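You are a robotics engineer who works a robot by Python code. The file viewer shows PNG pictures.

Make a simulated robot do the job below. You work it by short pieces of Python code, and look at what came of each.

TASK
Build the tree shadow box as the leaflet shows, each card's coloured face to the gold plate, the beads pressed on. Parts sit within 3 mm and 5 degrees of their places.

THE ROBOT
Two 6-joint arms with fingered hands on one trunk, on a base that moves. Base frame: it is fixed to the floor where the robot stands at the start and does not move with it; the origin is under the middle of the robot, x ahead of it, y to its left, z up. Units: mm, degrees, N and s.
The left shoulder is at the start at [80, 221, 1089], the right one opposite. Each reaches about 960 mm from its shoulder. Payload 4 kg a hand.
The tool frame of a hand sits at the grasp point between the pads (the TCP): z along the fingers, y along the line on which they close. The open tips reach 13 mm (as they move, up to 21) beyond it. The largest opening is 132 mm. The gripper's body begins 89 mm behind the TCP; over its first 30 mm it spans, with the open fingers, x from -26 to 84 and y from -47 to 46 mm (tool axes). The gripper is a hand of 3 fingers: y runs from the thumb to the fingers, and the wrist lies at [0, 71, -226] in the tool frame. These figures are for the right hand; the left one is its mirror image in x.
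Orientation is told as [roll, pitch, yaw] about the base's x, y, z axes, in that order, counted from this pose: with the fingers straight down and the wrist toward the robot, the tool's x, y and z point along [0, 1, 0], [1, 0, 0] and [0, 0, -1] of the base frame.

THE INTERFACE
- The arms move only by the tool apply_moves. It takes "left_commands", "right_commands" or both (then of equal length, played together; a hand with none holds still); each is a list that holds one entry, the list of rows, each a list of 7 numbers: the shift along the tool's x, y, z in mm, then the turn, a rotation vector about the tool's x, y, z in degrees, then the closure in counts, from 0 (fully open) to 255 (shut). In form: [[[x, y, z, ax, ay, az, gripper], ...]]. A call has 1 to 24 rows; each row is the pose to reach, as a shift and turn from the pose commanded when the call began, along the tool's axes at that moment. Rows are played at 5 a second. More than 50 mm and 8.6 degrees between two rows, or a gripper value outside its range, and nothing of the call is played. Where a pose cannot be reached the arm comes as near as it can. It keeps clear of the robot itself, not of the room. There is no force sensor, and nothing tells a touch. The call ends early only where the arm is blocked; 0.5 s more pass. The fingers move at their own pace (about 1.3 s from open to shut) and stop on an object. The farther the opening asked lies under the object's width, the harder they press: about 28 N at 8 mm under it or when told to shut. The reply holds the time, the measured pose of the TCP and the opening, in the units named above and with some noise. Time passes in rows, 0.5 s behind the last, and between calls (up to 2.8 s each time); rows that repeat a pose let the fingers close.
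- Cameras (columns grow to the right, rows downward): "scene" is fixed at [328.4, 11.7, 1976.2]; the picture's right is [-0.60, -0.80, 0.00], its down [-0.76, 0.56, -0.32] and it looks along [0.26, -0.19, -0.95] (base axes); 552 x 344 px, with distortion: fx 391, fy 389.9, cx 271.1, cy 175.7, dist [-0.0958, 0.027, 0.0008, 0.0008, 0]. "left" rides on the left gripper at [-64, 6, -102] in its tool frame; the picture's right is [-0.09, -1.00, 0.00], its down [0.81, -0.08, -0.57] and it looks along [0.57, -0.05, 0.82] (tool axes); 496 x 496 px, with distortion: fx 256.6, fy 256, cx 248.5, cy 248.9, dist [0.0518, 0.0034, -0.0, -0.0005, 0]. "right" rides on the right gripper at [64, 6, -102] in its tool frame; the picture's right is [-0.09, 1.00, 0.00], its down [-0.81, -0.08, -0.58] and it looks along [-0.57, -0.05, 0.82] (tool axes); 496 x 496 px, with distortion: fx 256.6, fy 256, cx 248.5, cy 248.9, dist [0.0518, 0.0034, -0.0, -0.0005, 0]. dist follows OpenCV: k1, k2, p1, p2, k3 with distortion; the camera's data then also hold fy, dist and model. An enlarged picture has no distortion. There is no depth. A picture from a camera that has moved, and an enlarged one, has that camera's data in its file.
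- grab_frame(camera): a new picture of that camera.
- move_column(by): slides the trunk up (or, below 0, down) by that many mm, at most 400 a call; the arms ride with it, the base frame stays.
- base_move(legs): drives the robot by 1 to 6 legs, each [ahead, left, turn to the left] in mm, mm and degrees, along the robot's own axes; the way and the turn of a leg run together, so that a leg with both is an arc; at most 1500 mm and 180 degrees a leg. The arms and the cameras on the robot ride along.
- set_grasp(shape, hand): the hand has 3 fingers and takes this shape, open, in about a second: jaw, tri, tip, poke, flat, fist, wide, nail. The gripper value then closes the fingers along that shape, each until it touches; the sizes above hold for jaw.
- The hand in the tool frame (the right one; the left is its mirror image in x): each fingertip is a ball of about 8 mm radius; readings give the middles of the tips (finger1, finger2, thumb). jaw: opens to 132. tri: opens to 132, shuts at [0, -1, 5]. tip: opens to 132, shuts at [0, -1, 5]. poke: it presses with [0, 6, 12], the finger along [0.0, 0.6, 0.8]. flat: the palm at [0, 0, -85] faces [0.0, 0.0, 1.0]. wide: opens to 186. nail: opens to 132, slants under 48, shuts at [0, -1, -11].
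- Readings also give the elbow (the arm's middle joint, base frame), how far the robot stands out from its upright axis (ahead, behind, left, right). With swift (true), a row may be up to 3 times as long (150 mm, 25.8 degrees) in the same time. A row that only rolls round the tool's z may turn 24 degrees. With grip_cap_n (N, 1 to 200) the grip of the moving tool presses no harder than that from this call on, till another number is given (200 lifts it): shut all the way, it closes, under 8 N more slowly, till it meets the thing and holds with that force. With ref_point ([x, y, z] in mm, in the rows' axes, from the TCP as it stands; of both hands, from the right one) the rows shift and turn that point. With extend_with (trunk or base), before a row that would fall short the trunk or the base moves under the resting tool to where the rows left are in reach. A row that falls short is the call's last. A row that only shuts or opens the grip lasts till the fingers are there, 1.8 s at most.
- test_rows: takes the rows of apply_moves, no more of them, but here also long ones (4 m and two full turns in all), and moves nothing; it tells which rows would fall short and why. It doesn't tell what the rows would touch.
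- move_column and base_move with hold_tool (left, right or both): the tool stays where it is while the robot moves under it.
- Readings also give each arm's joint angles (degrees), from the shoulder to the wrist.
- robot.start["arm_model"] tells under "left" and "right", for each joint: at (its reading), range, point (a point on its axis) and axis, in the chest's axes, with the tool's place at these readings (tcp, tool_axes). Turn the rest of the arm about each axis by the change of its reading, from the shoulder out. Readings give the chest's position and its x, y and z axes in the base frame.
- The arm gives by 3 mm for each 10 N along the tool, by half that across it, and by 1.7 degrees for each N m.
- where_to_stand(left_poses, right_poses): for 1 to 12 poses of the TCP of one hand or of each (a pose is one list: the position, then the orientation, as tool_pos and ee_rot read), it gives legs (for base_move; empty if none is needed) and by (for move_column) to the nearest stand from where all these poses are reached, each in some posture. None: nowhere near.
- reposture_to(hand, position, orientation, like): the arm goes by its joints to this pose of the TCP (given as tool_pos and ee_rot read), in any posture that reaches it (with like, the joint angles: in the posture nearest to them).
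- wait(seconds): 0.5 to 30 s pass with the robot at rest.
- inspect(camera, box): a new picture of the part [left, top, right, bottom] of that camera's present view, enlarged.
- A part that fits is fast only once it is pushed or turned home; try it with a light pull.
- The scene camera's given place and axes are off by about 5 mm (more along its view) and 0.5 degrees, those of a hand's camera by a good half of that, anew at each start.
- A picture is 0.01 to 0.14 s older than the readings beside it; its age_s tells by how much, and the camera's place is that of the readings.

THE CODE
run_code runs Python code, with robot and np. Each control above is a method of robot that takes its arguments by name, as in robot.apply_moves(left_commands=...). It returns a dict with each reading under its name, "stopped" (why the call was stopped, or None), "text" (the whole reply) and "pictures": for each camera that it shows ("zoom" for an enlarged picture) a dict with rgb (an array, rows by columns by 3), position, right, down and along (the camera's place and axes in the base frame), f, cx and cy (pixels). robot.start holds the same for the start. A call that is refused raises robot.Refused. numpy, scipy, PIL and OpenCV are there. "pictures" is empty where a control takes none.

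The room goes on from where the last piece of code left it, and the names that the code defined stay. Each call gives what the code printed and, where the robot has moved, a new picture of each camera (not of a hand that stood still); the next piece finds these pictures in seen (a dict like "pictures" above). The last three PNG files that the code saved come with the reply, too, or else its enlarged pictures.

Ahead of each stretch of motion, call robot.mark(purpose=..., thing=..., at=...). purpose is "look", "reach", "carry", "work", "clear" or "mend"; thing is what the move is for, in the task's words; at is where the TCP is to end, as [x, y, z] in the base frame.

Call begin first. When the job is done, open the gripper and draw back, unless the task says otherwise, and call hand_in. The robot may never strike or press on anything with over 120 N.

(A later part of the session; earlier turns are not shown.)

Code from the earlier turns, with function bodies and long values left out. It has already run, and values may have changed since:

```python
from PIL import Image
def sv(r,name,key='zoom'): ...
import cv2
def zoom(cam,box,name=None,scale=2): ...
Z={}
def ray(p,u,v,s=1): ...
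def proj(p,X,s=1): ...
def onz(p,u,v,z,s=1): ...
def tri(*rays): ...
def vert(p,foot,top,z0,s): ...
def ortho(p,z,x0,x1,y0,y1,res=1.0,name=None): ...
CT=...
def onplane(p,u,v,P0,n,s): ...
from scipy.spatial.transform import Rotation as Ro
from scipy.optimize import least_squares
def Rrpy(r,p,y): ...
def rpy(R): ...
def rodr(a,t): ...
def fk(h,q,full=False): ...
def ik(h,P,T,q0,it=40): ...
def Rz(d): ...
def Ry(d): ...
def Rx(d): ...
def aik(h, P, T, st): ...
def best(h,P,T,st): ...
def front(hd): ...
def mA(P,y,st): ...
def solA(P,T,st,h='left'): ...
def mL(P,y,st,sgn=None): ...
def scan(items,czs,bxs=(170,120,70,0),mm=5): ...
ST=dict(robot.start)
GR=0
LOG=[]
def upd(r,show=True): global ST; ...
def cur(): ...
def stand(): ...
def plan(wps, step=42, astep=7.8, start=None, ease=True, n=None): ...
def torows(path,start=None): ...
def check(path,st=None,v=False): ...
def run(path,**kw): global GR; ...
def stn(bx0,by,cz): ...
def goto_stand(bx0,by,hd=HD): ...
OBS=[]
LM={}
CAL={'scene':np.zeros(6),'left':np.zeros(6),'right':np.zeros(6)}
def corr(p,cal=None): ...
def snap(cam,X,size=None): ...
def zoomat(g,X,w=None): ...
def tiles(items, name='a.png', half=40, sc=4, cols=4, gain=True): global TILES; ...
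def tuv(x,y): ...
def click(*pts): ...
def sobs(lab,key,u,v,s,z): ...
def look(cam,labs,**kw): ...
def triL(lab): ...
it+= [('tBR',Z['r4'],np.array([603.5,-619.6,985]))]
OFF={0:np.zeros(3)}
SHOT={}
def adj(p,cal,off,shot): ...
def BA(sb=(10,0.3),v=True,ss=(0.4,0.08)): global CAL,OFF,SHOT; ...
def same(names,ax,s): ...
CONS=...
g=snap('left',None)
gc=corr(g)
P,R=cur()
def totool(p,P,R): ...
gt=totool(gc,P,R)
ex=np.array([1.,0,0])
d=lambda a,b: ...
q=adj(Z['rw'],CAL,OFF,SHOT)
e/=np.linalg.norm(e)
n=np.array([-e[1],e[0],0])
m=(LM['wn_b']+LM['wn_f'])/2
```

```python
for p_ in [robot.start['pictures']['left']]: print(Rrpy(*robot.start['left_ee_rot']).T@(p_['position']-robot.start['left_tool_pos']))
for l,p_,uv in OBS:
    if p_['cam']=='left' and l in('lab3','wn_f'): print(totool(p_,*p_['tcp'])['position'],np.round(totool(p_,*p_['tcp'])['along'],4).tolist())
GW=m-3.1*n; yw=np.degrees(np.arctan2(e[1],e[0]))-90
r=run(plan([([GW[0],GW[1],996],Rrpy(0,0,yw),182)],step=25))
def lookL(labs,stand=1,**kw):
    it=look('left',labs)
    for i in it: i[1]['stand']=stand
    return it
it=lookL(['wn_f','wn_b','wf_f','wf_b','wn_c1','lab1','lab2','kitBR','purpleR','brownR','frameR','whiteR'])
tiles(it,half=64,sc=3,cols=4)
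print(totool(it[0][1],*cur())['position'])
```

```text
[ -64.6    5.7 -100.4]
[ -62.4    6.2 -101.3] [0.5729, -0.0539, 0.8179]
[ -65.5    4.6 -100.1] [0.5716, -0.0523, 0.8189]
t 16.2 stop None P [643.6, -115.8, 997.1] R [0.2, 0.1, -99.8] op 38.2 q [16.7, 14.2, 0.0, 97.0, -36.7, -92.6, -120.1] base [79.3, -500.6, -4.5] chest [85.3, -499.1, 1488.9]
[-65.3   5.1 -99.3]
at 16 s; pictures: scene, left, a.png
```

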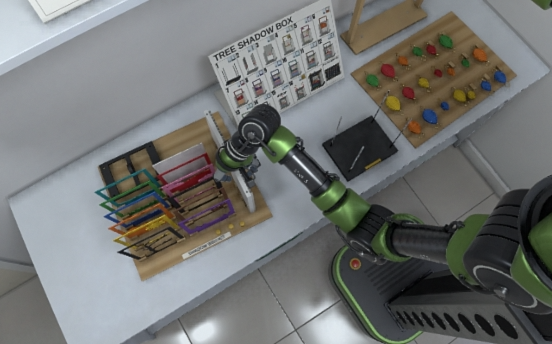

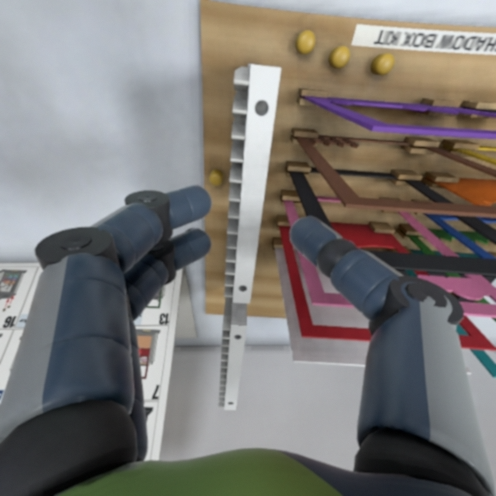

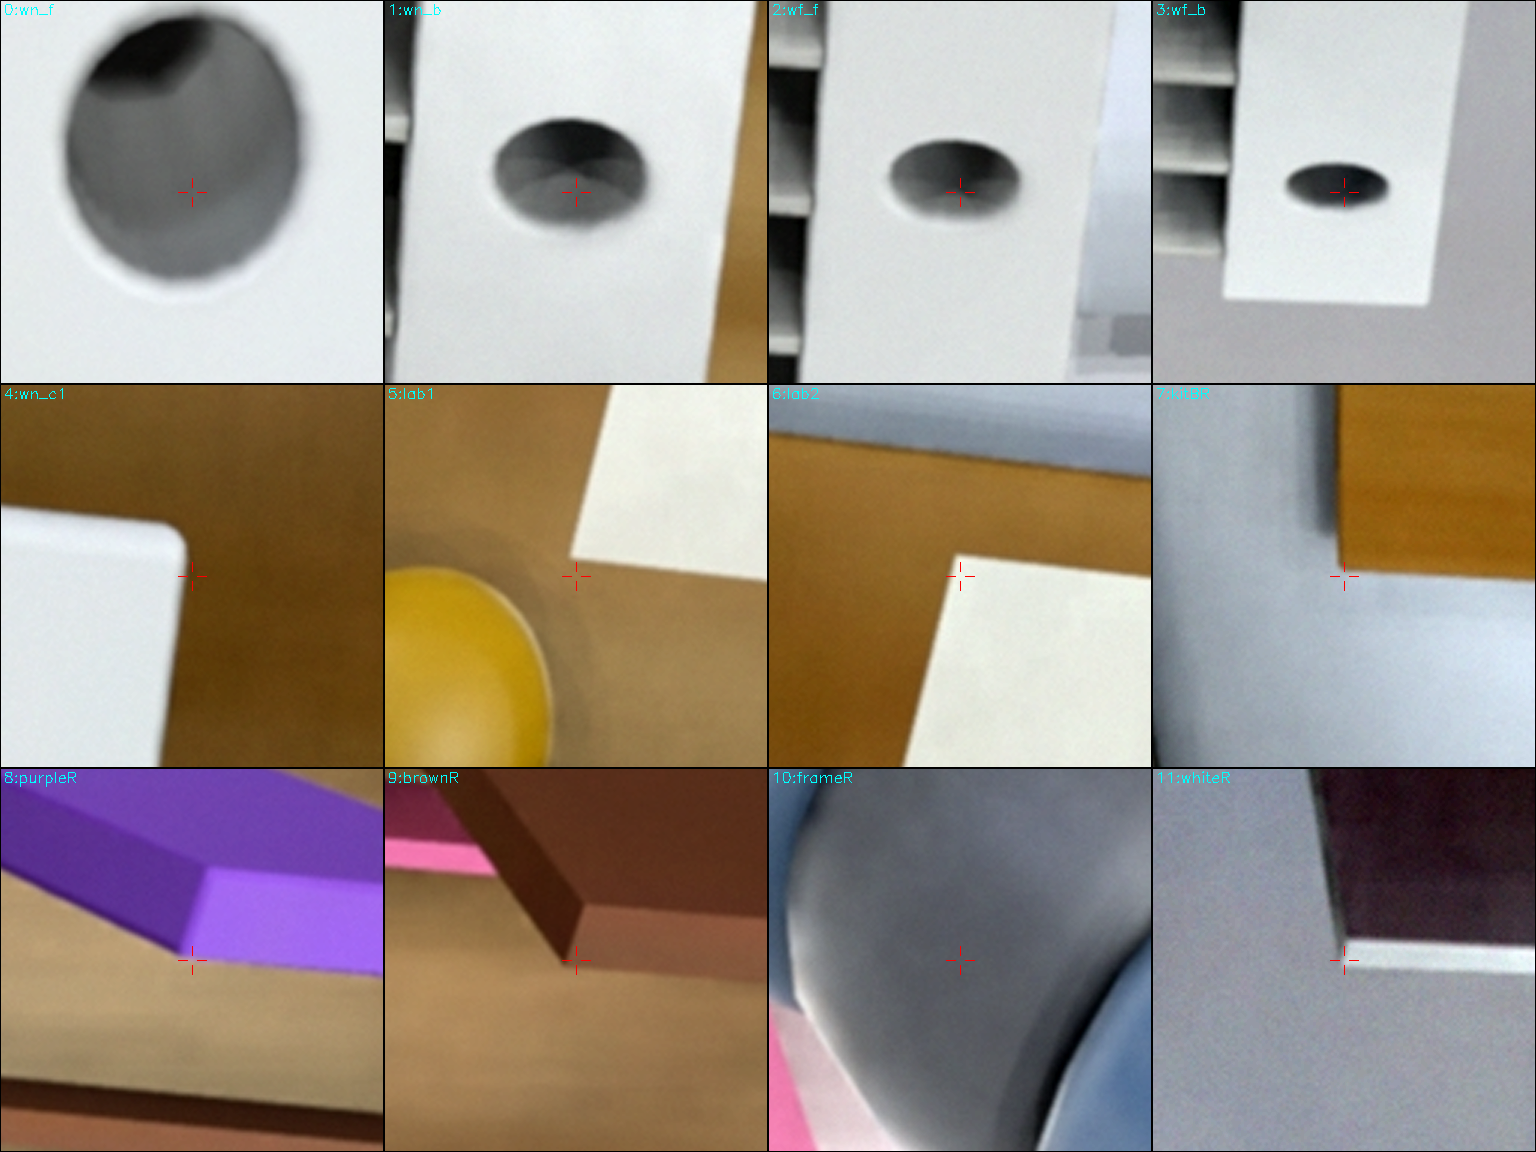

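```python
click((183,147),(571,172),(955,180),(1338,185),(188,522),(570,557),(956,555),(1339,569),(194,910),(576,936),(1344,953))
a=r['pictures']['left']; b=snap('left',None); c=seen['left']
for p_ in (a,it[0][1],b,c): print(p_['position'],np.round(p_['along'],4).tolist(),np.round(p_['right'],4).tolist(),p_['age_s'])
print(totool(a,*cur())['position'])
BA(sb=(.5,.03),ss=(.6,.12)); print({l:LM[l].round(1).tolist() for l in ('lab1','wn_f','wn_b','wf_f','purpleR','fFL','tFL','lanFL')})
```

```text
Traceback (most recent call last):
  File "code34", line 3, in <module>
    a=r['pictures']['left']; b=snap('left',None); c=seen['left']
      ~~~~~~~~~~~~~^^^^^^^^
KeyError: 'left'
at 16 s; pictures: none, as the robot has not moved
```

```python
print(r['pictures'].keys())
b=snap('left',None); c=seen['left']
for p_ in (it[0][1],it[-1][1],b,c): print(p_['position'],np.round(p_['along'],4).tolist(),np.round(p_['right'],4).tolist(),p_['age_s'])
BA(sb=(.5,.03),ss=(.6,.12)); print({l:LM[l].round(1).tolist() for l in ('lab1','wn_f','wn_b','wf_f','purpleR','fFL','tFL','lanFL')})
for L in LOG:
    Pq,Tq=fk('left',L['left_joint angles']); A=np.array(L['chest axes']); 
    print(L['left_tool_pos'],A@Pq+L['chest position']-L['left_tool_pos'],np.round(rpy(A@Tq)-L['left_ee_rot'],2).tolist())
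```

```text
dict_keys([])
[ 578.  -109.8 1096.2] [0.5748, -0.044, -0.817] [0.0806, 0.9967, 0.003] 0.05
[ 578.  -109.8 1096.2] [0.5748, -0.044, -0.817] [0.0806, 0.9967, 0.003] 0.05
[ 578.  -109.8 1096.2] [0.5748, -0.044, -0.817] [0.0806, 0.9967, 0.003] 0.05
[ 578.  -109.8 1096.2] [0.5748, -0.044, -0.817] [0.0806, 0.9967, 0.003] 0.05
cost 9.3
scene [1.04, 3.39, 4.84, -0.31, -0.02, 0.3] sd [2.47, 3.03, 4.65, 0.14, 0.13, 0.18]
left [-0.16, 0.69, -1.22, 0.02, 0.11, 0.15] sd [1.36, 1.56, 2.25, 0.12, 0.17, 0.18]
right [-0.08, -1.27, -0.49, 0.11, 0.1, -0.02] sd [2.27, 2.45, 2.49, 0.18, 0.22, 0.16]
off {1: [0.09, -0.01, 0.0]}
shots {('left', 3): [0.01, 0.03, -0.21, -0.04, 0.03, -0.03], ('left', 4): [-0.43, -0.05, 0.18, -0.03, -0.05, 0.0], ('left', 5): [0.47, -0.04, 0.07, 0.03, 0.0, 0.01], ('right', 'rb'): [-0.06, 0.04, -0.05, 0.01, 0.03, 0.01], ('right', 'rw'): [-0.03, -0.03, -0.01, -0.02, 0.02, -0.01], ('right', 4): [0.09, 0.04, 0.05, 0.02, -0.06, 0.02]}
{'lab1': [574.0, -11.2, 784.5], 'wn_f': [593.4, -104.9, 974.9], 'wn_b': [695.9, -122.6, 974.8], 'wf_f': [746.3, -131.2, 974.9], 'purpleR': [605.7, -57.2, 974.2], 'fFL': [500.7, -425.1, 795.9], 'tFL': [500.8, -425.2, 1002.2], 'lanFL': [432.5, -664.7, 778.7]}
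[335.2, 622.1, 558.8] [0.1 1.4 3.4] [0.13, -0.35, -0.04]
[335.9, 622.4, 958.5] [0.1 1.2 3.4] [0.18, -0.38, -0.14]
[462.2, 96.4, 959.2] [-93.5  50.8   4.3] [0.03, -0.31, 8.66]
[651.8, -122.4, 1031.4] [-62.3  80.7   5. ] [0.41, 0.03, 8.59]
[643.6, -115.8, 997.1] [-62.4  79.7   3.9] [0.31, 0.23, 8.59]
at 16 s; pictures: none, as the robot has not moved
```

```python
def orth(M):
    u,_,vt=np.linalg.svd(M); return u@vt
Ms=[]
for p_,(Pp,Rp) in [(robot.start['pictures']['left'],(np.array(robot.start['left_tool_pos']),Rrpy(*robot.start['left_ee_rot'])))]+[(p_,p_['tcp']) for l,p_,uv in OBS if p_['cam']=='left' and l in('lab3','wn_f')]:
    Ms.append(Rp.T@np.array([p_['right'],p_['down'],p_['along']]).T)
MC=orth(np.mean(Ms,0)); TC=np.array([-64.,6,-102]); print(np.round(MC.T,4).tolist())
print([np.round(np.degrees(Ro.from_matrix(M@MC.T).as_rotvec()),2).tolist() for M in Ms])
def posefrom(p):
    R=orth(np.array([p['right'],p['down'],p['along']]).T)@MC.T
    return np.array(p['position'])-R@TC,R
_cur={}
def cur():
    if _cur.get('n')!=len(LOG):
        _cur['p']=posefrom(robot.grab_frame(camera='left')['pictures']['left']); _cur['n']=len(LOG)
    return _cur['p'][0].copy(),_cur['p'][1].copy()
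P,R=cur(); print(P,np.round(rpy(R),2).tolist(),ST['left_fingertips'])
def fingerpic(name='a.png'):
    P,R=cur(); g=snap('left',None); ims=[]
    tips=[P+R@np.array(t) for t in ST['left_fingertips']]
    for X in ((tips[0]+tips[1])/2,tips[2]):
        p=zoomat(g,X,w=100); im=cv2.resize(p['rgb'],None,fx=1.5,fy=1.5,interpolation=cv2.INTER_CUBIC); q=corr(p)
        for T in tips:
            d=T-q['position']; D=np.linalg.norm(d); d/=D; a=np.cross(d,[1,0,0]); a/=np.linalg.norm(a); b=np.cross(d,a)
            pts=proj(q,[T+8.02*(np.cos(t)*a+np.sin(t)*b) for t in np.linspace(0,6.283,60)],1.5)
            for u,v in pts: cv2.circle(im,(int(round(u)),int(round(v))),1,(255,0,0),-1)
        ims.append(im)
    Image.fromarray(np.hstack(ims)).save(name)
fingerpic()
```

```text
[[-0.0915, -0.9958, -0.0009], [0.8152, -0.0744, -0.5744], [0.5719, -0.0533, 0.8186]]
[[0.06, 0.01, 0.01], [0.01, 0.07, -0.04], [-0.11, -0.02, -0.05], [0.03, -0.06, 0.08]]
[ 642.4 -114.7  994.4] [0.14, 0.13, -99.88] [[-12.2, 27.3, 5.9], [12.3, 26.8, 6.5], [-0.4, -27.8, 3.6]]
at 16 s; pictures: a.png
```

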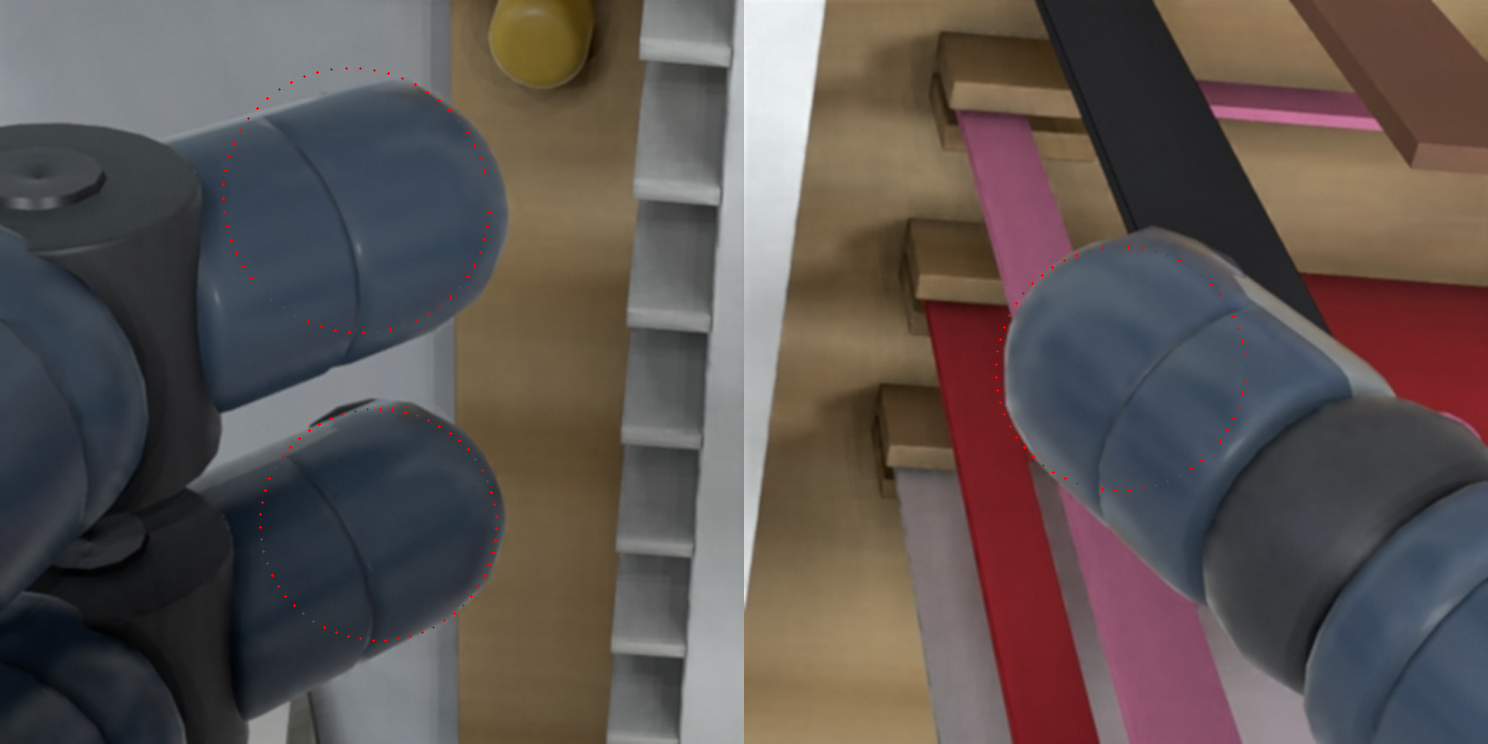

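```python
e=(LM['wn_b']-LM['wn_f']);e[2]=0;e/=np.linalg.norm(e); n=np.array([-e[1],e[0],0]); m=(LM['wn_b']+LM['wn_f'])/2
yw=np.degrees(np.arctan2(e[1],e[0]))-90; Rg=Rrpy(0,0,yw)
GW=m-3.1*n-SHOT[('left',5)][:3]+Rg@np.array([0,0.9,0]); GW[2]=959.5; print(GW,yw)
path=plan([(GW,Rg,195)],step=18); path+=[(GW,Rg,255)]
r=run(path); print(ST['left_fingertips']); P,R=cur(); print(P,np.round(rpy(R),2).tolist())
it=lookL(['wn_f','wn_b','wn_c1','wn_c3','lab1','lab2','wf_f','wf_b'])
tiles(it,half=64,sc=3,cols=4)
```

```text
[ 643.5 -117.7  959.5] -99.76251716216747
t 18.9 stop None P [645.8, -117.8, 958.9] R [0.2, 0.0, -99.8] op 14.5 q [16.5, 13.2, 0.0, 92.1, -36.6, -88.1, -116.5] base [79.3, -500.6, -4.5] chest [85.4, -499.0, 1488.9]
[[-12.1, 15.4, 4.9], [11.6, 14.9, 4.8], [0.2, -13.5, 3.2]]
[ 644.9 -115.8  957.2] [0.1, 0.08, -99.93]
at 19 s; pictures: scene, left, a.png
```

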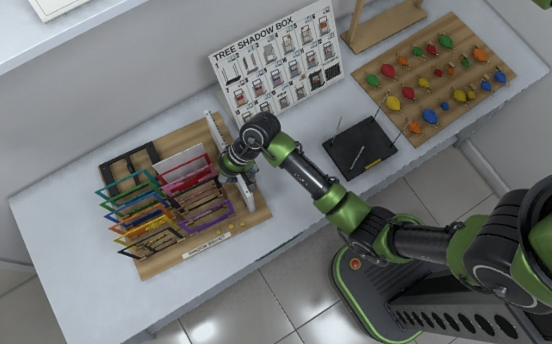

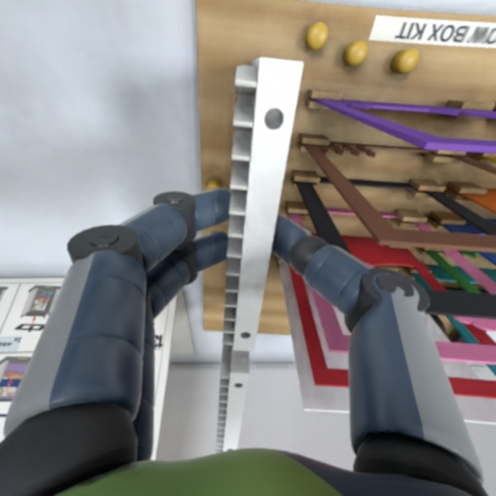

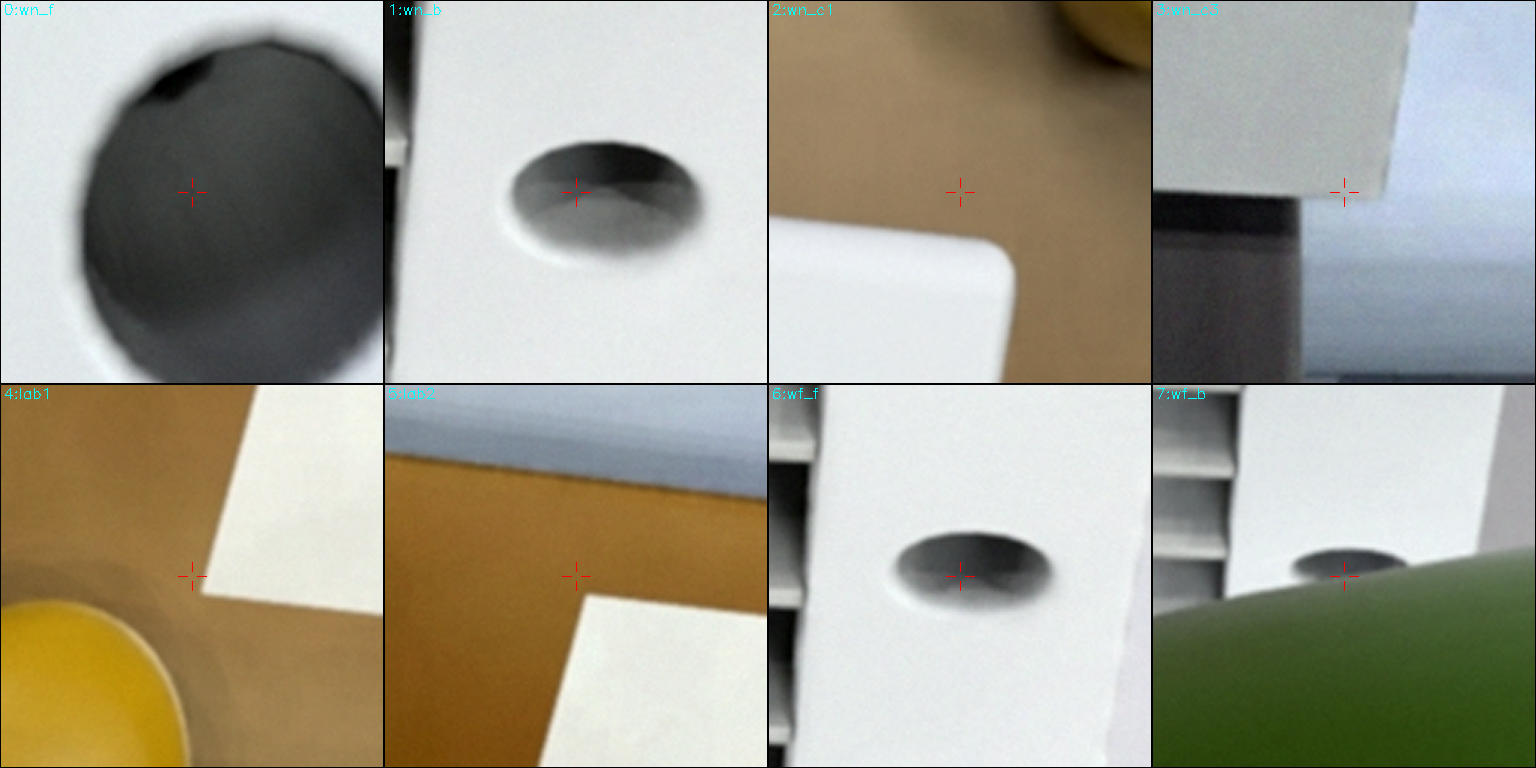

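```python
click((202,593),(586,594),(974,571))
G1=it
C0={k:(LM[k+'L']+LM[k+'R'])/2 for k in CT}; print({k:v.round(1).tolist() for k,v in C0.items()})
BX=(LM['tFL']+LM['tFR']+LM['tBL']+LM['tBR'])/4; print(BX,[LM['t'+k].round(1).tolist() for k in('FL','BL','FR','BR')])
wl=(LM['tFL']+LM['tBL'])/2; wr=(LM['tFR']+LM['tBR'])/2
def scan(items,czs,bxs=(150,120,80,30),mm=4):
  for cz in czs:
    print('cz',cz)
    for nm,PP,y,sg in items:
        s=''
        for bx in bxs:
            ok=[by for by in range(-980,100,20) if min(mL(P,y,stn(bx,by,cz),sg) for P in PP)>=mm]
            s+=f' bx{bx}:{(min(ok),max(ok)) if ok else None}'
        print('  ',nm,s)
items=[('wn',[(644,-117,z) for z in (1030,1195)],-99.8,None),('wf',[(797,-143,z) for z in (959,1030)],-99.8,None),('wf hi',[(797,-143,z) for z in (959,1195)],-99.8,None),('wL',[(*wl[:2],z) for z in (968,1195)],-95.6,None),('wR',[(*wr[:2],z) for z in (968,1190)],84.4,None),
('rear',[(BX[0]+55,BX[1]-5,z) for z in (990,1200)],174.4,1),('front',[(BX[0]-55,BX[1]+5,z) for z in (990,1200)],174.4,1)]+[(k,[(*C0[k][:2],z) for z in (970,1200)],170.3,1) for k in('white','teal','tree','purple')]
scan(items,(1560,1578))
tiles(it[:4],half=110,sc=2,cols=4)
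```

```text
{'teal': [827.5, 153.0, 974.3], 'green': [789.2, 159.4, 974.3], 'blue': [753.4, 165.7, 974.3], 'orange': [718.0, 171.7, 974.3], 'yellow': [683.5, 177.6, 974.3], 'tree': [649.9, 183.5, 974.3], 'white': [796.6, -14.3, 974.3], 'red': [763.4, -8.4, 974.3], 'pink': [727.9, -2.5, 974.3], 'frame': [692.2, 3.7, 974.3], 'brown': [654.5, 10.2, 974.4], 'purple': [618.5, 16.3, 974.3]}
[ 544.2 -512.3 1002.2] [[500.8, -425.2, 1002.2], [604.3, -435.6, 1002.2], [483.9, -589.0, 1002.2], [587.7, -599.4, 1002.2]]
cz 1560
   wn  bx150:(-860, -480) bx120:(-820, -460) bx80:(-780, -440) bx30:(-720, -380)
   wf  bx150:(-580, -180) bx120:(-480, -280) bx80:None bx30:None
   wf hi  bx150:(-580, -360) bx120:(-480, -300) bx80:None bx30:None
   wL  bx150:(-980, -840) bx120:(-980, -840) bx80:(-980, -820) bx30:(-980, -780)
   wR  bx150:(-540, -220) bx120:(-540, -240) bx80:(-560, -260) bx30:(-580, -320)
   rear  bx150:(-980, -800) bx120:(-980, -820) bx80:(-980, -820) bx30:(-980, -820)
   front  bx150:(-980, -840) bx120:(-980, -780) bx80:(-980, -800) bx30:(-980, -800)
   white  bx150:(-540, -280) bx120:(-480, -280) bx80:(-400, -260) bx30:None
   teal  bx150:(-340, -100) bx120:(-280, -100) bx80:(-200, -100) bx30:None
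   tree  bx150:(-500, -80) bx120:(-480, -80) bx80:(-440, -80) bx30:(-400, -80)
   purple  bx150:(-680, -240) bx120:(-660, -240) bx80:(-620, -240) bx30:(-580, -240)
cz 1578
   wn  bx150:(-840, -460) bx120:(-820, -440) bx80:(-760, -400) bx30:(-700, -360)
   wf  bx150:(-560, -200) bx120:None bx80:None bx30:None
   wf hi  bx150:(-560, -320) bx120:None bx80:None bx30:None
   wL  bx150:(-980, -820) bx120:(-980, -820) bx80:(-980, -800) bx30:(-980, -760)
   wR  bx150:(-580, -220) bx120:(-580, -240) bx80:(-580, -280) bx30:(-600, -340)
   rear  bx150:(-980, -800) bx120:(-980, -800) bx80:(-980, -820) bx30:(-980, -820)
   front  bx150:(-980, -820) bx120:(-980, -780) bx80:(-980, -780) bx30:(-980, -800)
   white  bx150:(-520, -260) bx120:(-460, -260) bx80:(-380, -260) bx30:None
   teal  bx150:(-320, -100) bx120:(-260, -100) bx80:(-160, -100) bx30:None
   tree  bx150:(-480, -80) bx120:(-460, -80) bx80:(-420, -80) bx30:(-380, -80)
   purple  bx150:(-660, -240) bx120:(-640, -240) bx80:(-620, -240) bx30:(-560, -240)
at 19 s; pictures: a.png
```

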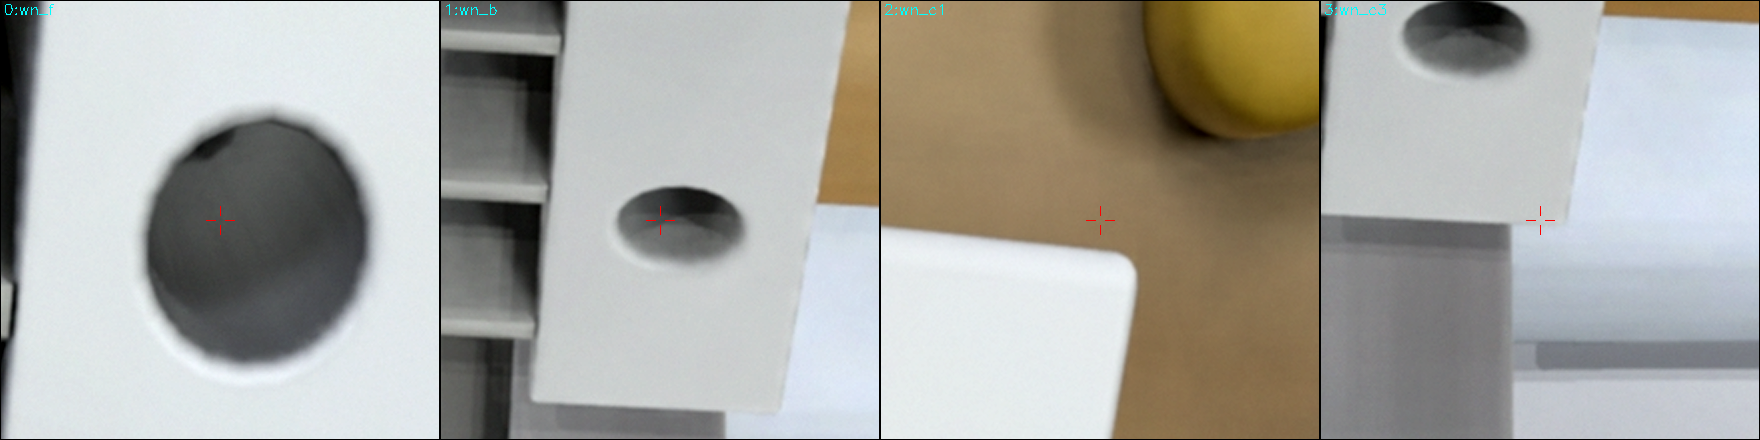

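```python
HW0=[tuv(258,241),tuv(681,224),tuv(1137,254),tuv(1565,224)]
robot.mark(purpose='carry',thing='side wall',at=[552,-433,970])
CMD=[GW.copy(),Rg.copy()]
r=upd(robot.move_column(by=76)); CMD[0][2]+=76
def go(wps,step=42,astep=7.8,n=None,extra=None,mm=2.5,**kw):
    global CMD,GR
    path=plan(wps,step,astep,start=tuple(CMD),n=n)
    if extra: path+=extra
    mg=check(path)
    assert mg>mm,('margin',mg)
    return play(path,**kw)
def play(path,**kw):
    global CMD,GR
    nch=int(np.ceil(len(path)/24)); sz=int(np.ceil(len(path)/nch))
    for i in range(0,len(path),sz):
        ch=path[i:i+sz]; r=upd(robot.apply_moves(left_commands=[torows(ch,tuple(CMD))],**kw)); GR=ch[-1][2]; CMD=[np.array(ch[-1][0]),ch[-1][1]]
        if r['stopped']: print(r['text']); raise RuntimeError('stopped')
    return r
def meas():
    P,R=cur(); P2=np.array(ST['left_tool_pos']); R2=Rrpy(*ST['left_ee_rot'])
    return (P+P2)/2,orth(R+R2)
def cmp():
    P,R=cur(); print('cmd',CMD[0].round(1),np.round(rpy(CMD[1]),2).tolist(),'cam',P.round(1),np.round(rpy(R),2).tolist(),'read',ST['left_tool_pos'],ST['left_ee_rot'])
NS=1
def step_to(bx0,by):
    global CMD,NS
    b0=np.array(ST['robot x, y, heading']); r=goto_stand(bx0,by); b1=np.array(ST['robot x, y, heading']); NS+=1
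    D=Rz(b1[2]-b0[2]); CMD=[D@(CMD[0]-[b0[0],b0[1],0])+[b1[0],b1[1],0],D@CMD[1]]
    return r
cmp()
r=go([([636,-108,1100],Rrpy(0,0,-98.5),255),([600,-60,1197],Rrpy(0,0,-95.7),255)],step=36); cmp()
r=step_to(100,-835); cmp()
```

```text
t 20.6 stop None P [644.7, -117.9, 1035.0] R [0.1, 0.0, -99.8] op 14.7 q [16.5, 13.3, 0.0, 92.1, -36.6, -88.2, -116.5] base [79.3, -500.6, -4.5] chest [84.4, -499.1, 1563.9]
cmd [ 643.5 -117.7 1035.5] [0.0, 0.0, -99.76] cam [ 645.4 -117.1 1033.9] [0.01, -0.03, -99.91] read [644.7, -117.9, 1035.0] [0.1, 0.0, -99.8]
t 23.1 stop None P [601.8, -59.8, 1195.2] R [-0.2, -0.2, -95.9] op 14.9 q [24.7, 19.6, 0.0, 112.2, -37.2, -107.4, -135.6] base [79.3, -500.6, -4.5] chest [84.3, -498.7, 1564.0]
cmd [ 600.  -60. 1197.] [0.0, 0.0, -95.7] cam [ 600.3  -58.5 1194.6] [-0.21, -0.1, -95.87] read [601.8, -59.8, 1195.2] [-0.2, -0.2, -95.9]
t 26.0 stop None P [556.2, -402.4, 1197.2] R [-0.2, 0.0, -96.2] op 14.8 q [24.8, 19.6, 0.0, 112.3, -37.2, -107.5, -135.7] base [34.7, -835.1, -4.8] chest [37.9, -839.3, 1563.3]
cmd [ 557.7 -397.2 1197. ] [0.0, 0.0, -96.0] cam [ 555.5 -402.3 1195. ] [-0.13, -0.06, -96.1] read [556.2, -402.4, 1197.2] [-0.2, 0.0, -96.2]
at 26 s; pictures: scene, right, left
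```

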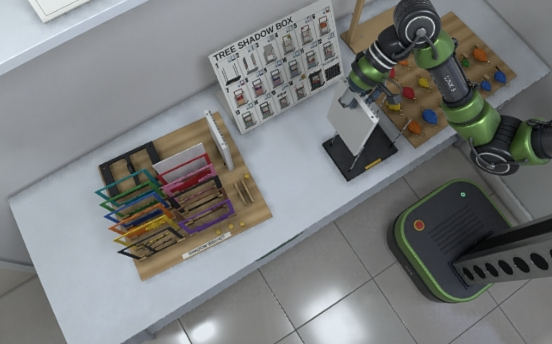

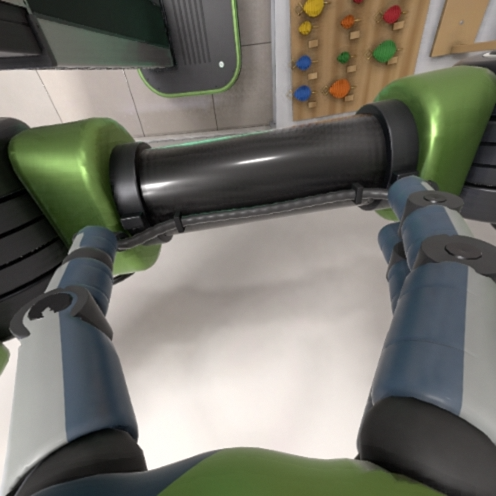

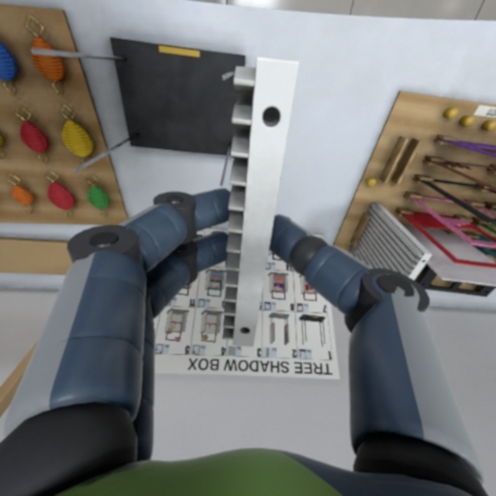

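```python
_cur.clear(); cmp(); print(ST['chest axes'])
it=lookL(['tFL','tBL','tFR','tBR','g1','g2','g3','g4','fFR','fBR','lab1','lanFL'],stand=2)
tiles(it,half=64,sc=3,cols=4)
```

```text
cmd [ 557.7 -397.2 1197. ] [0.0, 0.0, -96.0] cam [ 555.5 -402.3 1195. ] [-0.13, -0.06, -96.1] read [556.2, -402.4, 1197.2] [-0.2, 0.0, -96.2]
[[0.9968, -0.08, -0.0029], [0.08, 0.9968, 0.0004], [0.0028, -0.0007, 1.0]]
at 26 s; pictures: a.png
```

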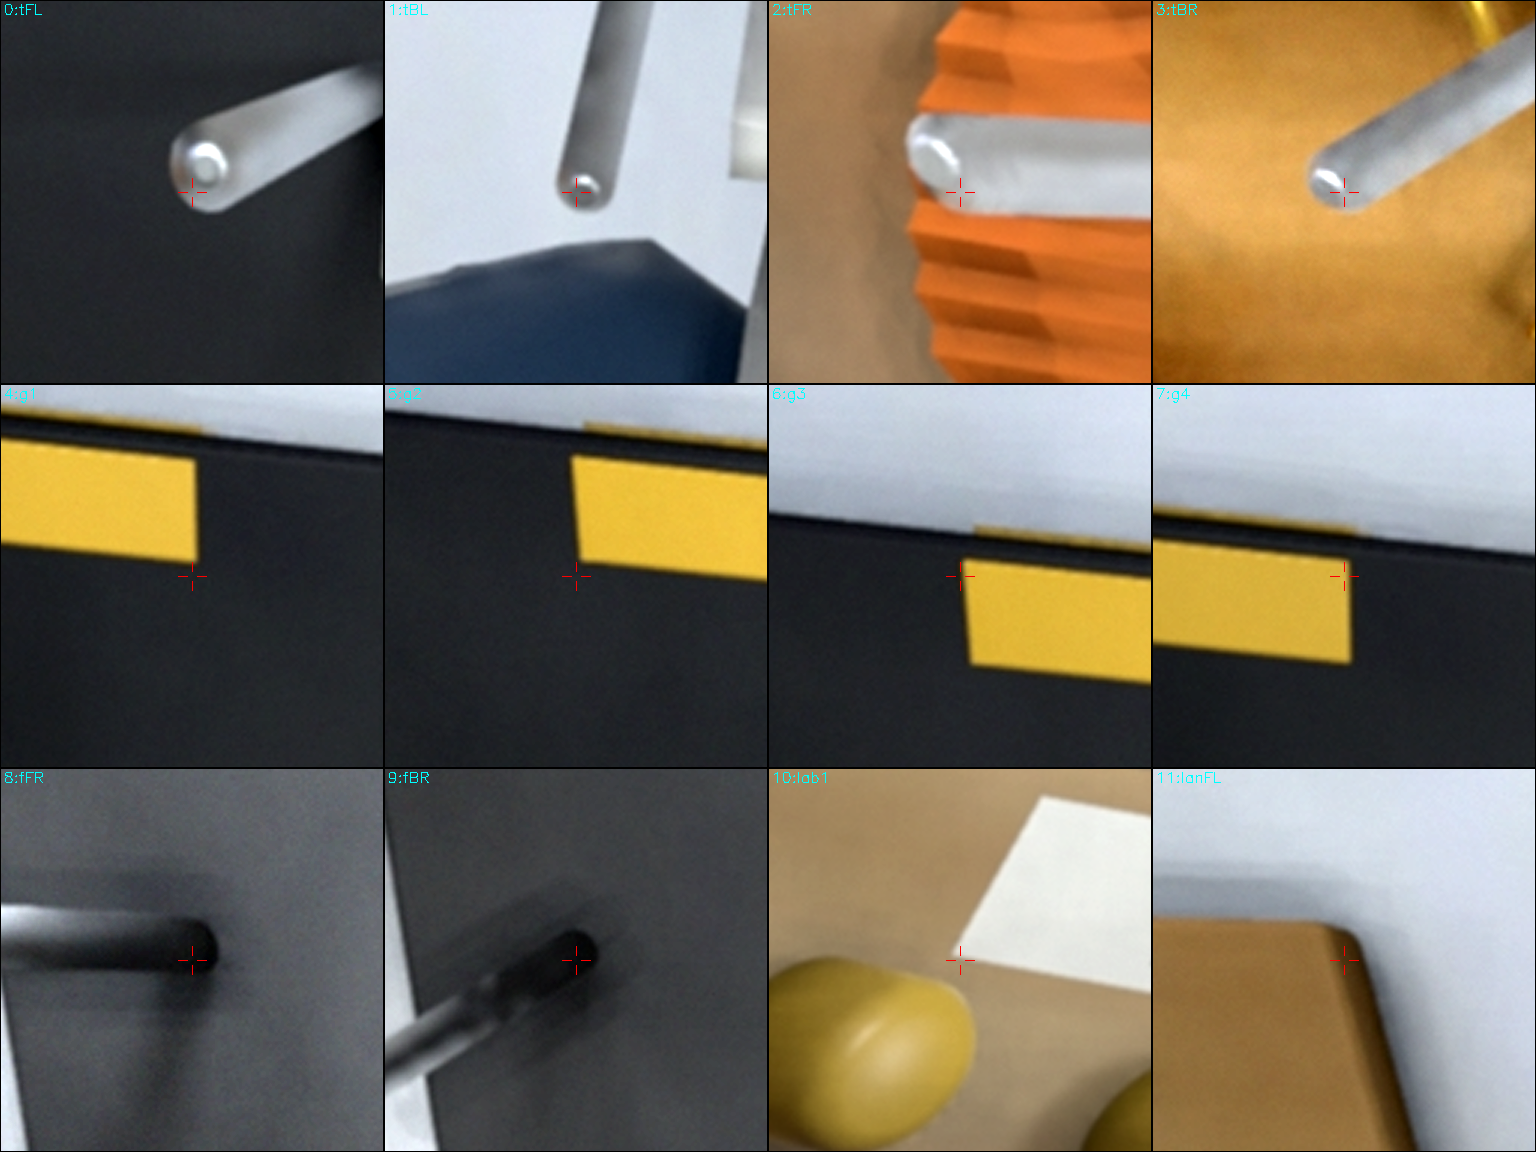

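```python
click((205,168),(585,191),(932,152),(1326,184),(197,562),(580,561),(962,559),(1350,560),(194,946),(578,951),(953,956))
BA(sb=(.5,.03),ss=(.8,.1))
HWALL=LM['wn_f'][2]-LM['lab1'][2]; print(HWALL,d('tFL','tBL'),d('tFL','tFR'),d('wn_c1','wn_c2'),d('wn_c1','wn_c3'))
# wall model: x along (toward far end in the kit), y toward the flat face, z up; origin top centre
def wallpts():
    hs=d('wn_f','wn_b')/2; L=d('wn_c1','wn_c3')/2; t=d('wn_c1','wn_c2')/2; H=LM['wn_f'][2]-LM['lab1'][2]
    M={'hf':(-hs,0,0),'hb':(hs,0,0),'Hf':(-hs,0,-H),'Hb':(hs,0,-H)}
    for a,sx in (('f',-1),('b',1)):
        for b,sy in (('F',1),('R',-1)):
            M['t'+a+b]=(sx*L,sy*t,0); M['b'+a+b]=(sx*L,sy*t,-H)
    return {k:np.array(v,float) for k,v in M.items()}
WM=wallpts()
P,R=cur(); Rw=Rz(rpy(R)[2]+90); Pw=P+[0,0,16.5]+Rw@[-1,3.3,0]
it=lookL([(k,Pw+Rw@WM[k]) for k in('hf','hb','tfF','tbF')],stand=2)+look('scene',[(k,Pw+Rw@WM[k]) for k in('bfF','bbF','bfR','tfF','tbF','tfR','hf')]+['tFL'])
tiles(it,half=64,sc=3,cols=4)
zoom('scene',[315,85,407,185],'b.png',2.5);
```

```text
cost 11.5
scene [1.69, 1.53, 2.78, -0.42, -0.07, 0.38] sd [2.19, 2.54, 2.83, 0.11, 0.1, 0.13]
left [-0.18, 0.79, -0.24, 0.07, 0.12, 0.2] sd [1.24, 1.48, 1.87, 0.09, 0.13, 0.14]
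right [-0.17, -1.2, -1.0, 0.15, 0.06, -0.01] sd [2.17, 2.38, 2.24, 0.17, 0.2, 0.15]
off {1: [0.0, 0.05, 0.0], 2: [0.06, -0.01, -0.0]}
shots {('left', 3): [-0.02, 0.1, -0.44, -0.03, 0.02, -0.02], ('left', 4): [-0.26, 0.02, 0.1, -0.01, -0.06, -0.01], ('left', 5): [0.59, 0.1, -0.08, 0.05, -0.01, -0.0], ('left', 6): [-0.39, -0.28, 0.2, -0.03, 0.02, 0.02], ('left', 9): [0.14, -0.03, 0.23, -0.0, 0.02, -0.01], ('right', 'rb'): [-0.09, 0.08, -0.06, 0.0, 0.02, 0.0], ('right', 'rw'): [-0.01, -0.16, -0.01, -0.03, 0.0, -0.02], ('right', 4): [0.12, 0.18, 0.08, 0.04, -0.03, 0.02]}
191.43623946482148 104.16 164.52 11.6 132.16
at 26 s; pictures: a.png, b.png
```

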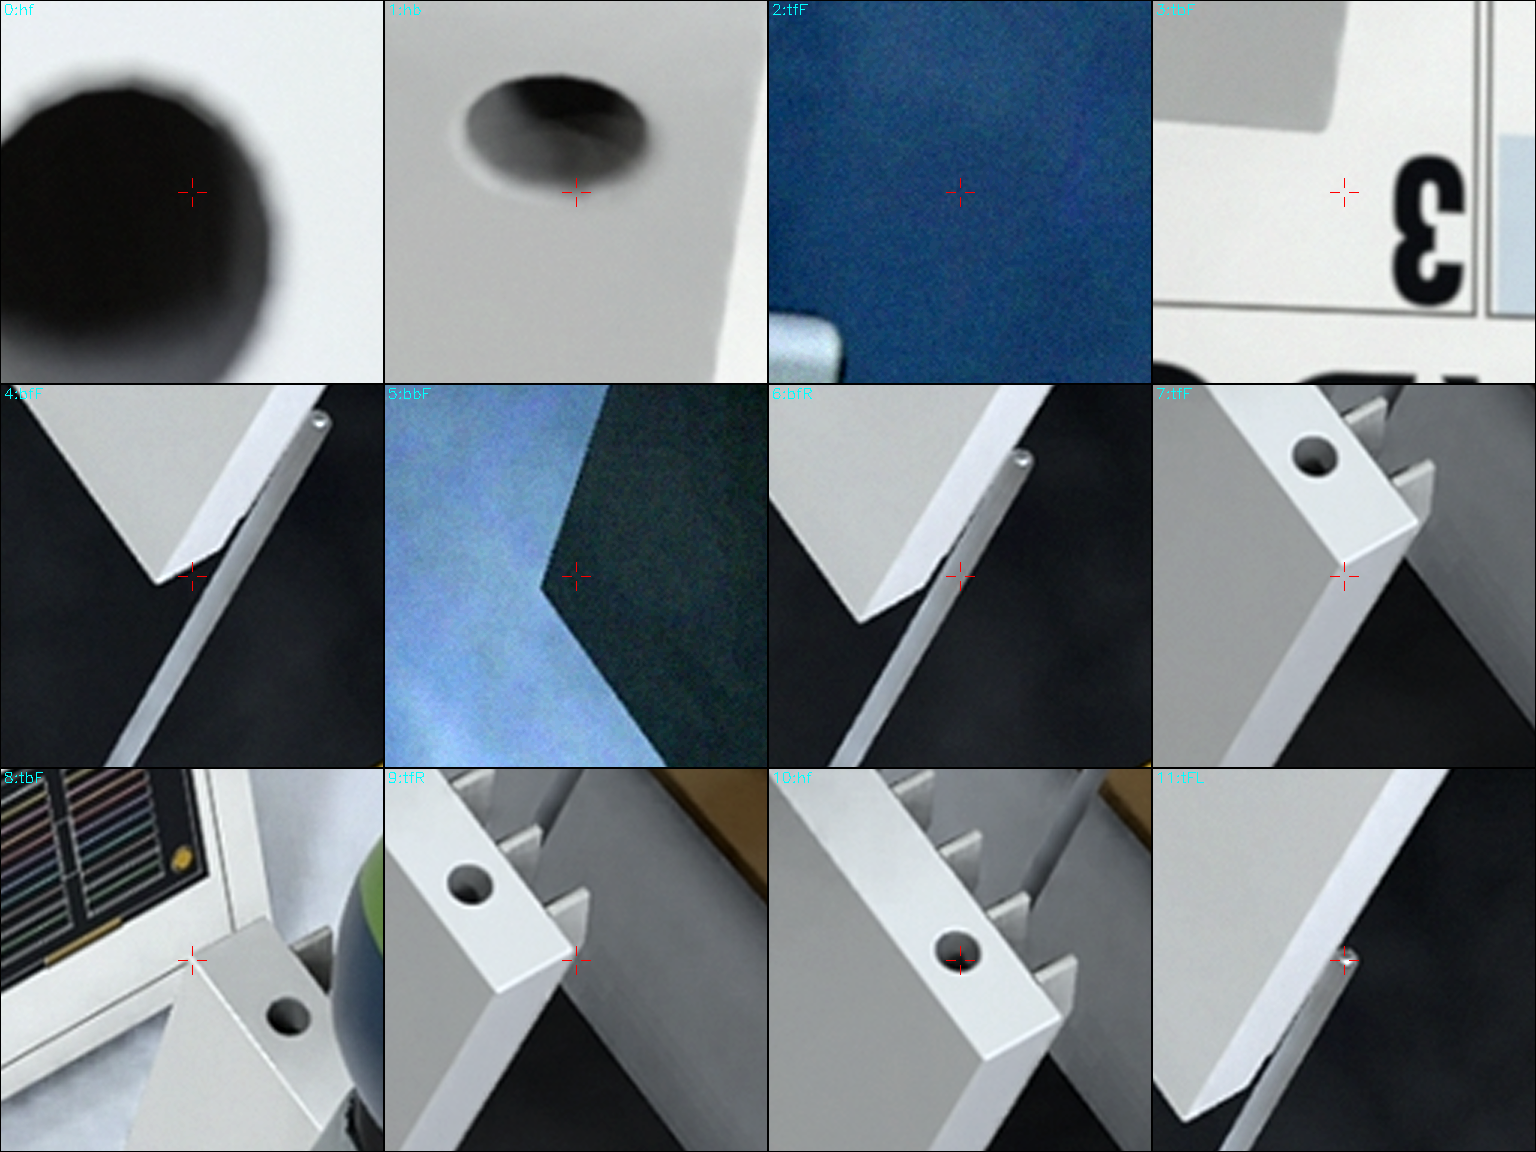

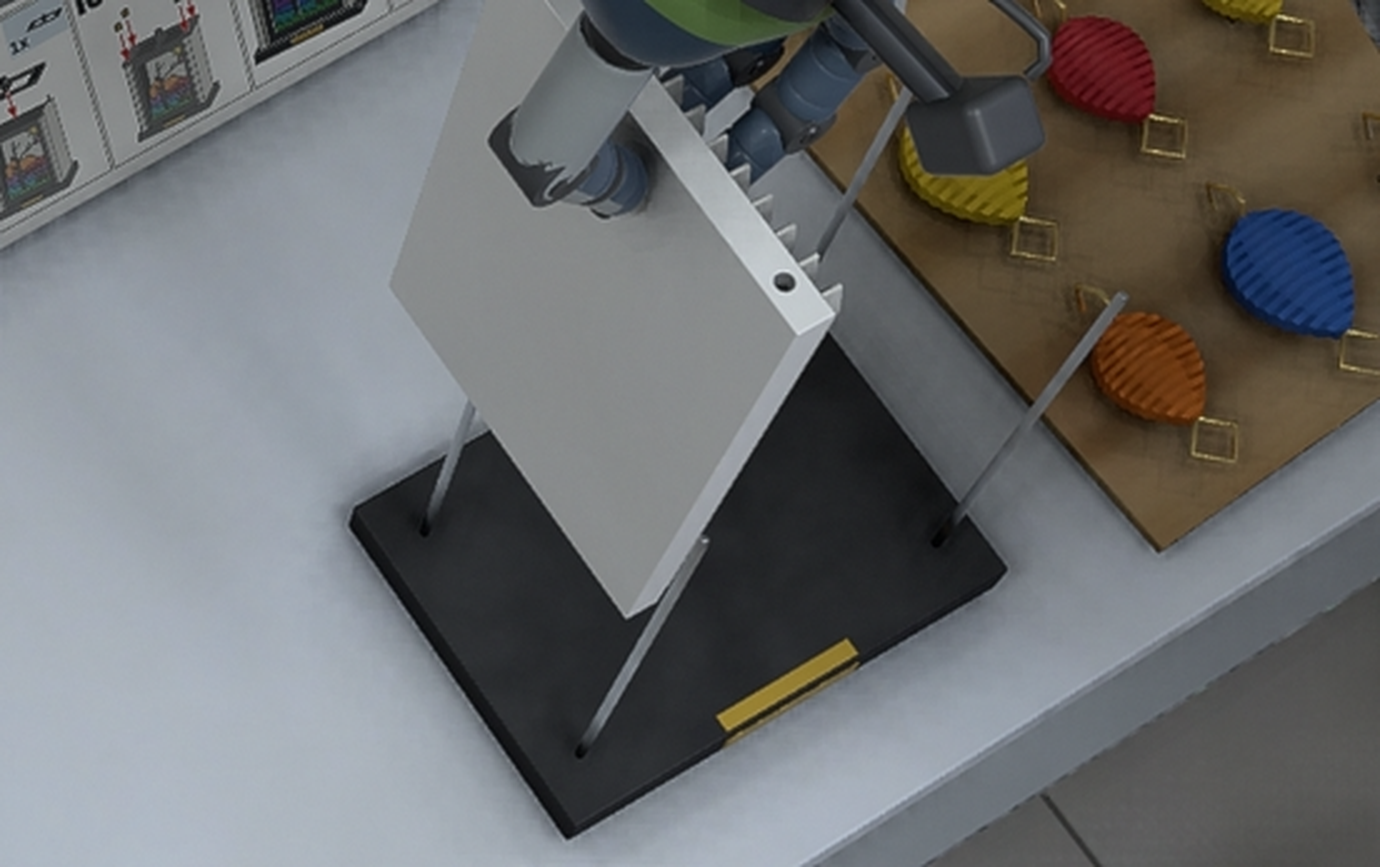

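```python
WO=[tuv(*x) for x in [(556,132),(841,321),(1328,133),(158,585),(541,588),(924,583),(1344,566),(193,958),(573,951),(957,951)]]
# front hole by thresholding
def blob(p,uv,rad,dark=True,thr=None):
    g=p['rgb'].astype(float).mean(2); u,v=int(uv[0]),int(uv[1]); m=np.zeros(g.shape,np.uint8); cv2.circle(m,(u,v),rad,1,-1)
    vals=g[m>0]; bg=np.percentile(vals,85); 
    t=thr or (bg*0.78)
    b=((g<t)&(m>0)).astype(np.uint8); nn,lab,st,ce=cv2.connectedComponentsWithStats(b)
    k=lab[v,u] if lab[v,u]>0 else 1+np.argmax(st[1:,4])
    cs,_=cv2.findContours((lab==k).astype(np.uint8),cv2.RETR_EXTERNAL,cv2.CHAIN_APPROX_NONE); el=cv2.fitEllipse(cs[0]); return np.array(el[0]),el[1]
l,p_,uv=tuv(115,255); c,ax=blob(p_,uv,80); print(uv,c,ax); WO.append(('hf',p_,c))
WO.append(('hb',)+tuv(288,1016)[1:])
def fitobj(M,obs,P0,R0_,v=True,sig={'left':1.5,'scene':.7},prior=None):
    qs=[adj(p,CAL,OFF,SHOT) for l,p,uv in obs]
    def f(x):
        Rr=Ro.from_rotvec(np.radians(x[3:6])).as_matrix()@R0_
        r=[(proj(q,P0+x[:3]+Rr@M[l])[0]-uv)/sig[p['cam']] for (l,p,uv),q in zip(obs,qs)]
        if prior is not None: r.append(x/prior)
        return np.concatenate(r)
    s=least_squares(f,np.zeros(6),loss='soft_l1',f_scale=2); x=s.x
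    if v: print([(o[0],o[1]['cam'][0],(s.fun[2*i:2*i+2]*sig[o[1]['cam']]).round(1).tolist()) for i,o in enumerate(obs)]); print('sd',np.round(np.sqrt(np.diag(np.linalg.pinv(s.jac.T@s.jac))),2).tolist())
    return P0+x[:3],Ro.from_rotvec(np.radians(x[3:6])).as_matrix()@R0_
def eul(R): return np.round(Ro.from_matrix(R).as_euler('xyz',degrees=True),2).tolist()
for H in (190,191.4):
    for k in WM:
        if WM[k][2]<0: WM[k][2]=-H
    Po,Ro_=fitobj(WM,WO,Pw,Rw); print(H,Po,eul(Ro_),Po+Ro_@WM['Hf']-LM['tFL'],Po+Ro_@WM['Hb']-LM['tBL'])
print('at grasp'); Pg,Rgg=fitobj(WM,HW0[:0]+[('hf',)+HW0[0][1:],('hb',)+HW0[1][1:],('tfF',)+HW0[2][1:],('tbF',)+HW0[3][1:]],m,Rz(-9.76),prior=[9,9,9,.2,9,9]); print(Pg-(LM['wn_f']+LM['wn_b'])/2,eul(Rgg))
```

```text
[222.8 266.2] [222.7 266.4] (109.51934051513672, 121.86183166503906)
[('hb', 'l', [-1.1, 3.2]), ('tfF', 'l', [-0.2, -3.0]), ('tbF', 'l', [-2.5, 3.1]), ('bfF', 's', [0.2, 0.4]), ('bbF', 's', [-0.0, 0.1]), ('bfR', 's', [0.7, 1.3]), ('tfF', 's', [-1.8, 1.2]), ('tbF', 's', [-2.6, 0.4]), ('tfR', 's', [-1.3, 1.3]), ('hf', 's', [-1.1, 1.3]), ('hf', 'l', [-2.7, 2.3]), ('hb', 's', [-1.3, 1.7])]
sd [0.07, 0.07, 0.18, 0.07, 0.06, 0.06]
190 [ 556.5 -399.9 1208.9] [1.77, 0.09, -5.88] [ 4.9 35.4 14.7] [ 5.  35.2 14.6]
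[('hb', 'l', [-1.0, 3.8]), ('tfF', 'l', [-0.5, -2.8]), ('tbF', 'l', [-2.4, 3.7]), ('bfF', 's', [0.2, 0.4]), ('bbF', 's', [0.2, 0.2]), ('bfR', 's', [0.6, 1.3]), ('tfF', 's', [-2.0, 1.4]), ('tbF', 's', [-2.6, 0.3]), ('tfR', 's', [-1.4, 1.4]), ('hf', 's', [-1.2, 1.4]), ('hf', 'l', [-2.6, 2.0]), ('hb', 's', [-1.3, 1.6])]
sd [0.06, 0.07, 0.19, 0.07, 0.06, 0.06]
191.4 [ 556.5 -399.9 1208.9] [1.58, -0.02, -5.88] [ 5.2 34.7 13.2] [ 5.3 34.6 13.2]
at grasp
[('hf', 'l', [0.0, 0.1]), ('hb', 'l', [0.0, -0.3]), ('tfF', 'l', [-0.0, -0.1]), ('tbF', 'l', [-0.0, 0.2])]
sd [0.05, 0.06, 0.26, 0.2, 0.24, 0.06]
[0.1 0.4 0.3] [-0.02, 0.11, -9.81]
at 26 s; pictures: none, as the robot has not moved
```

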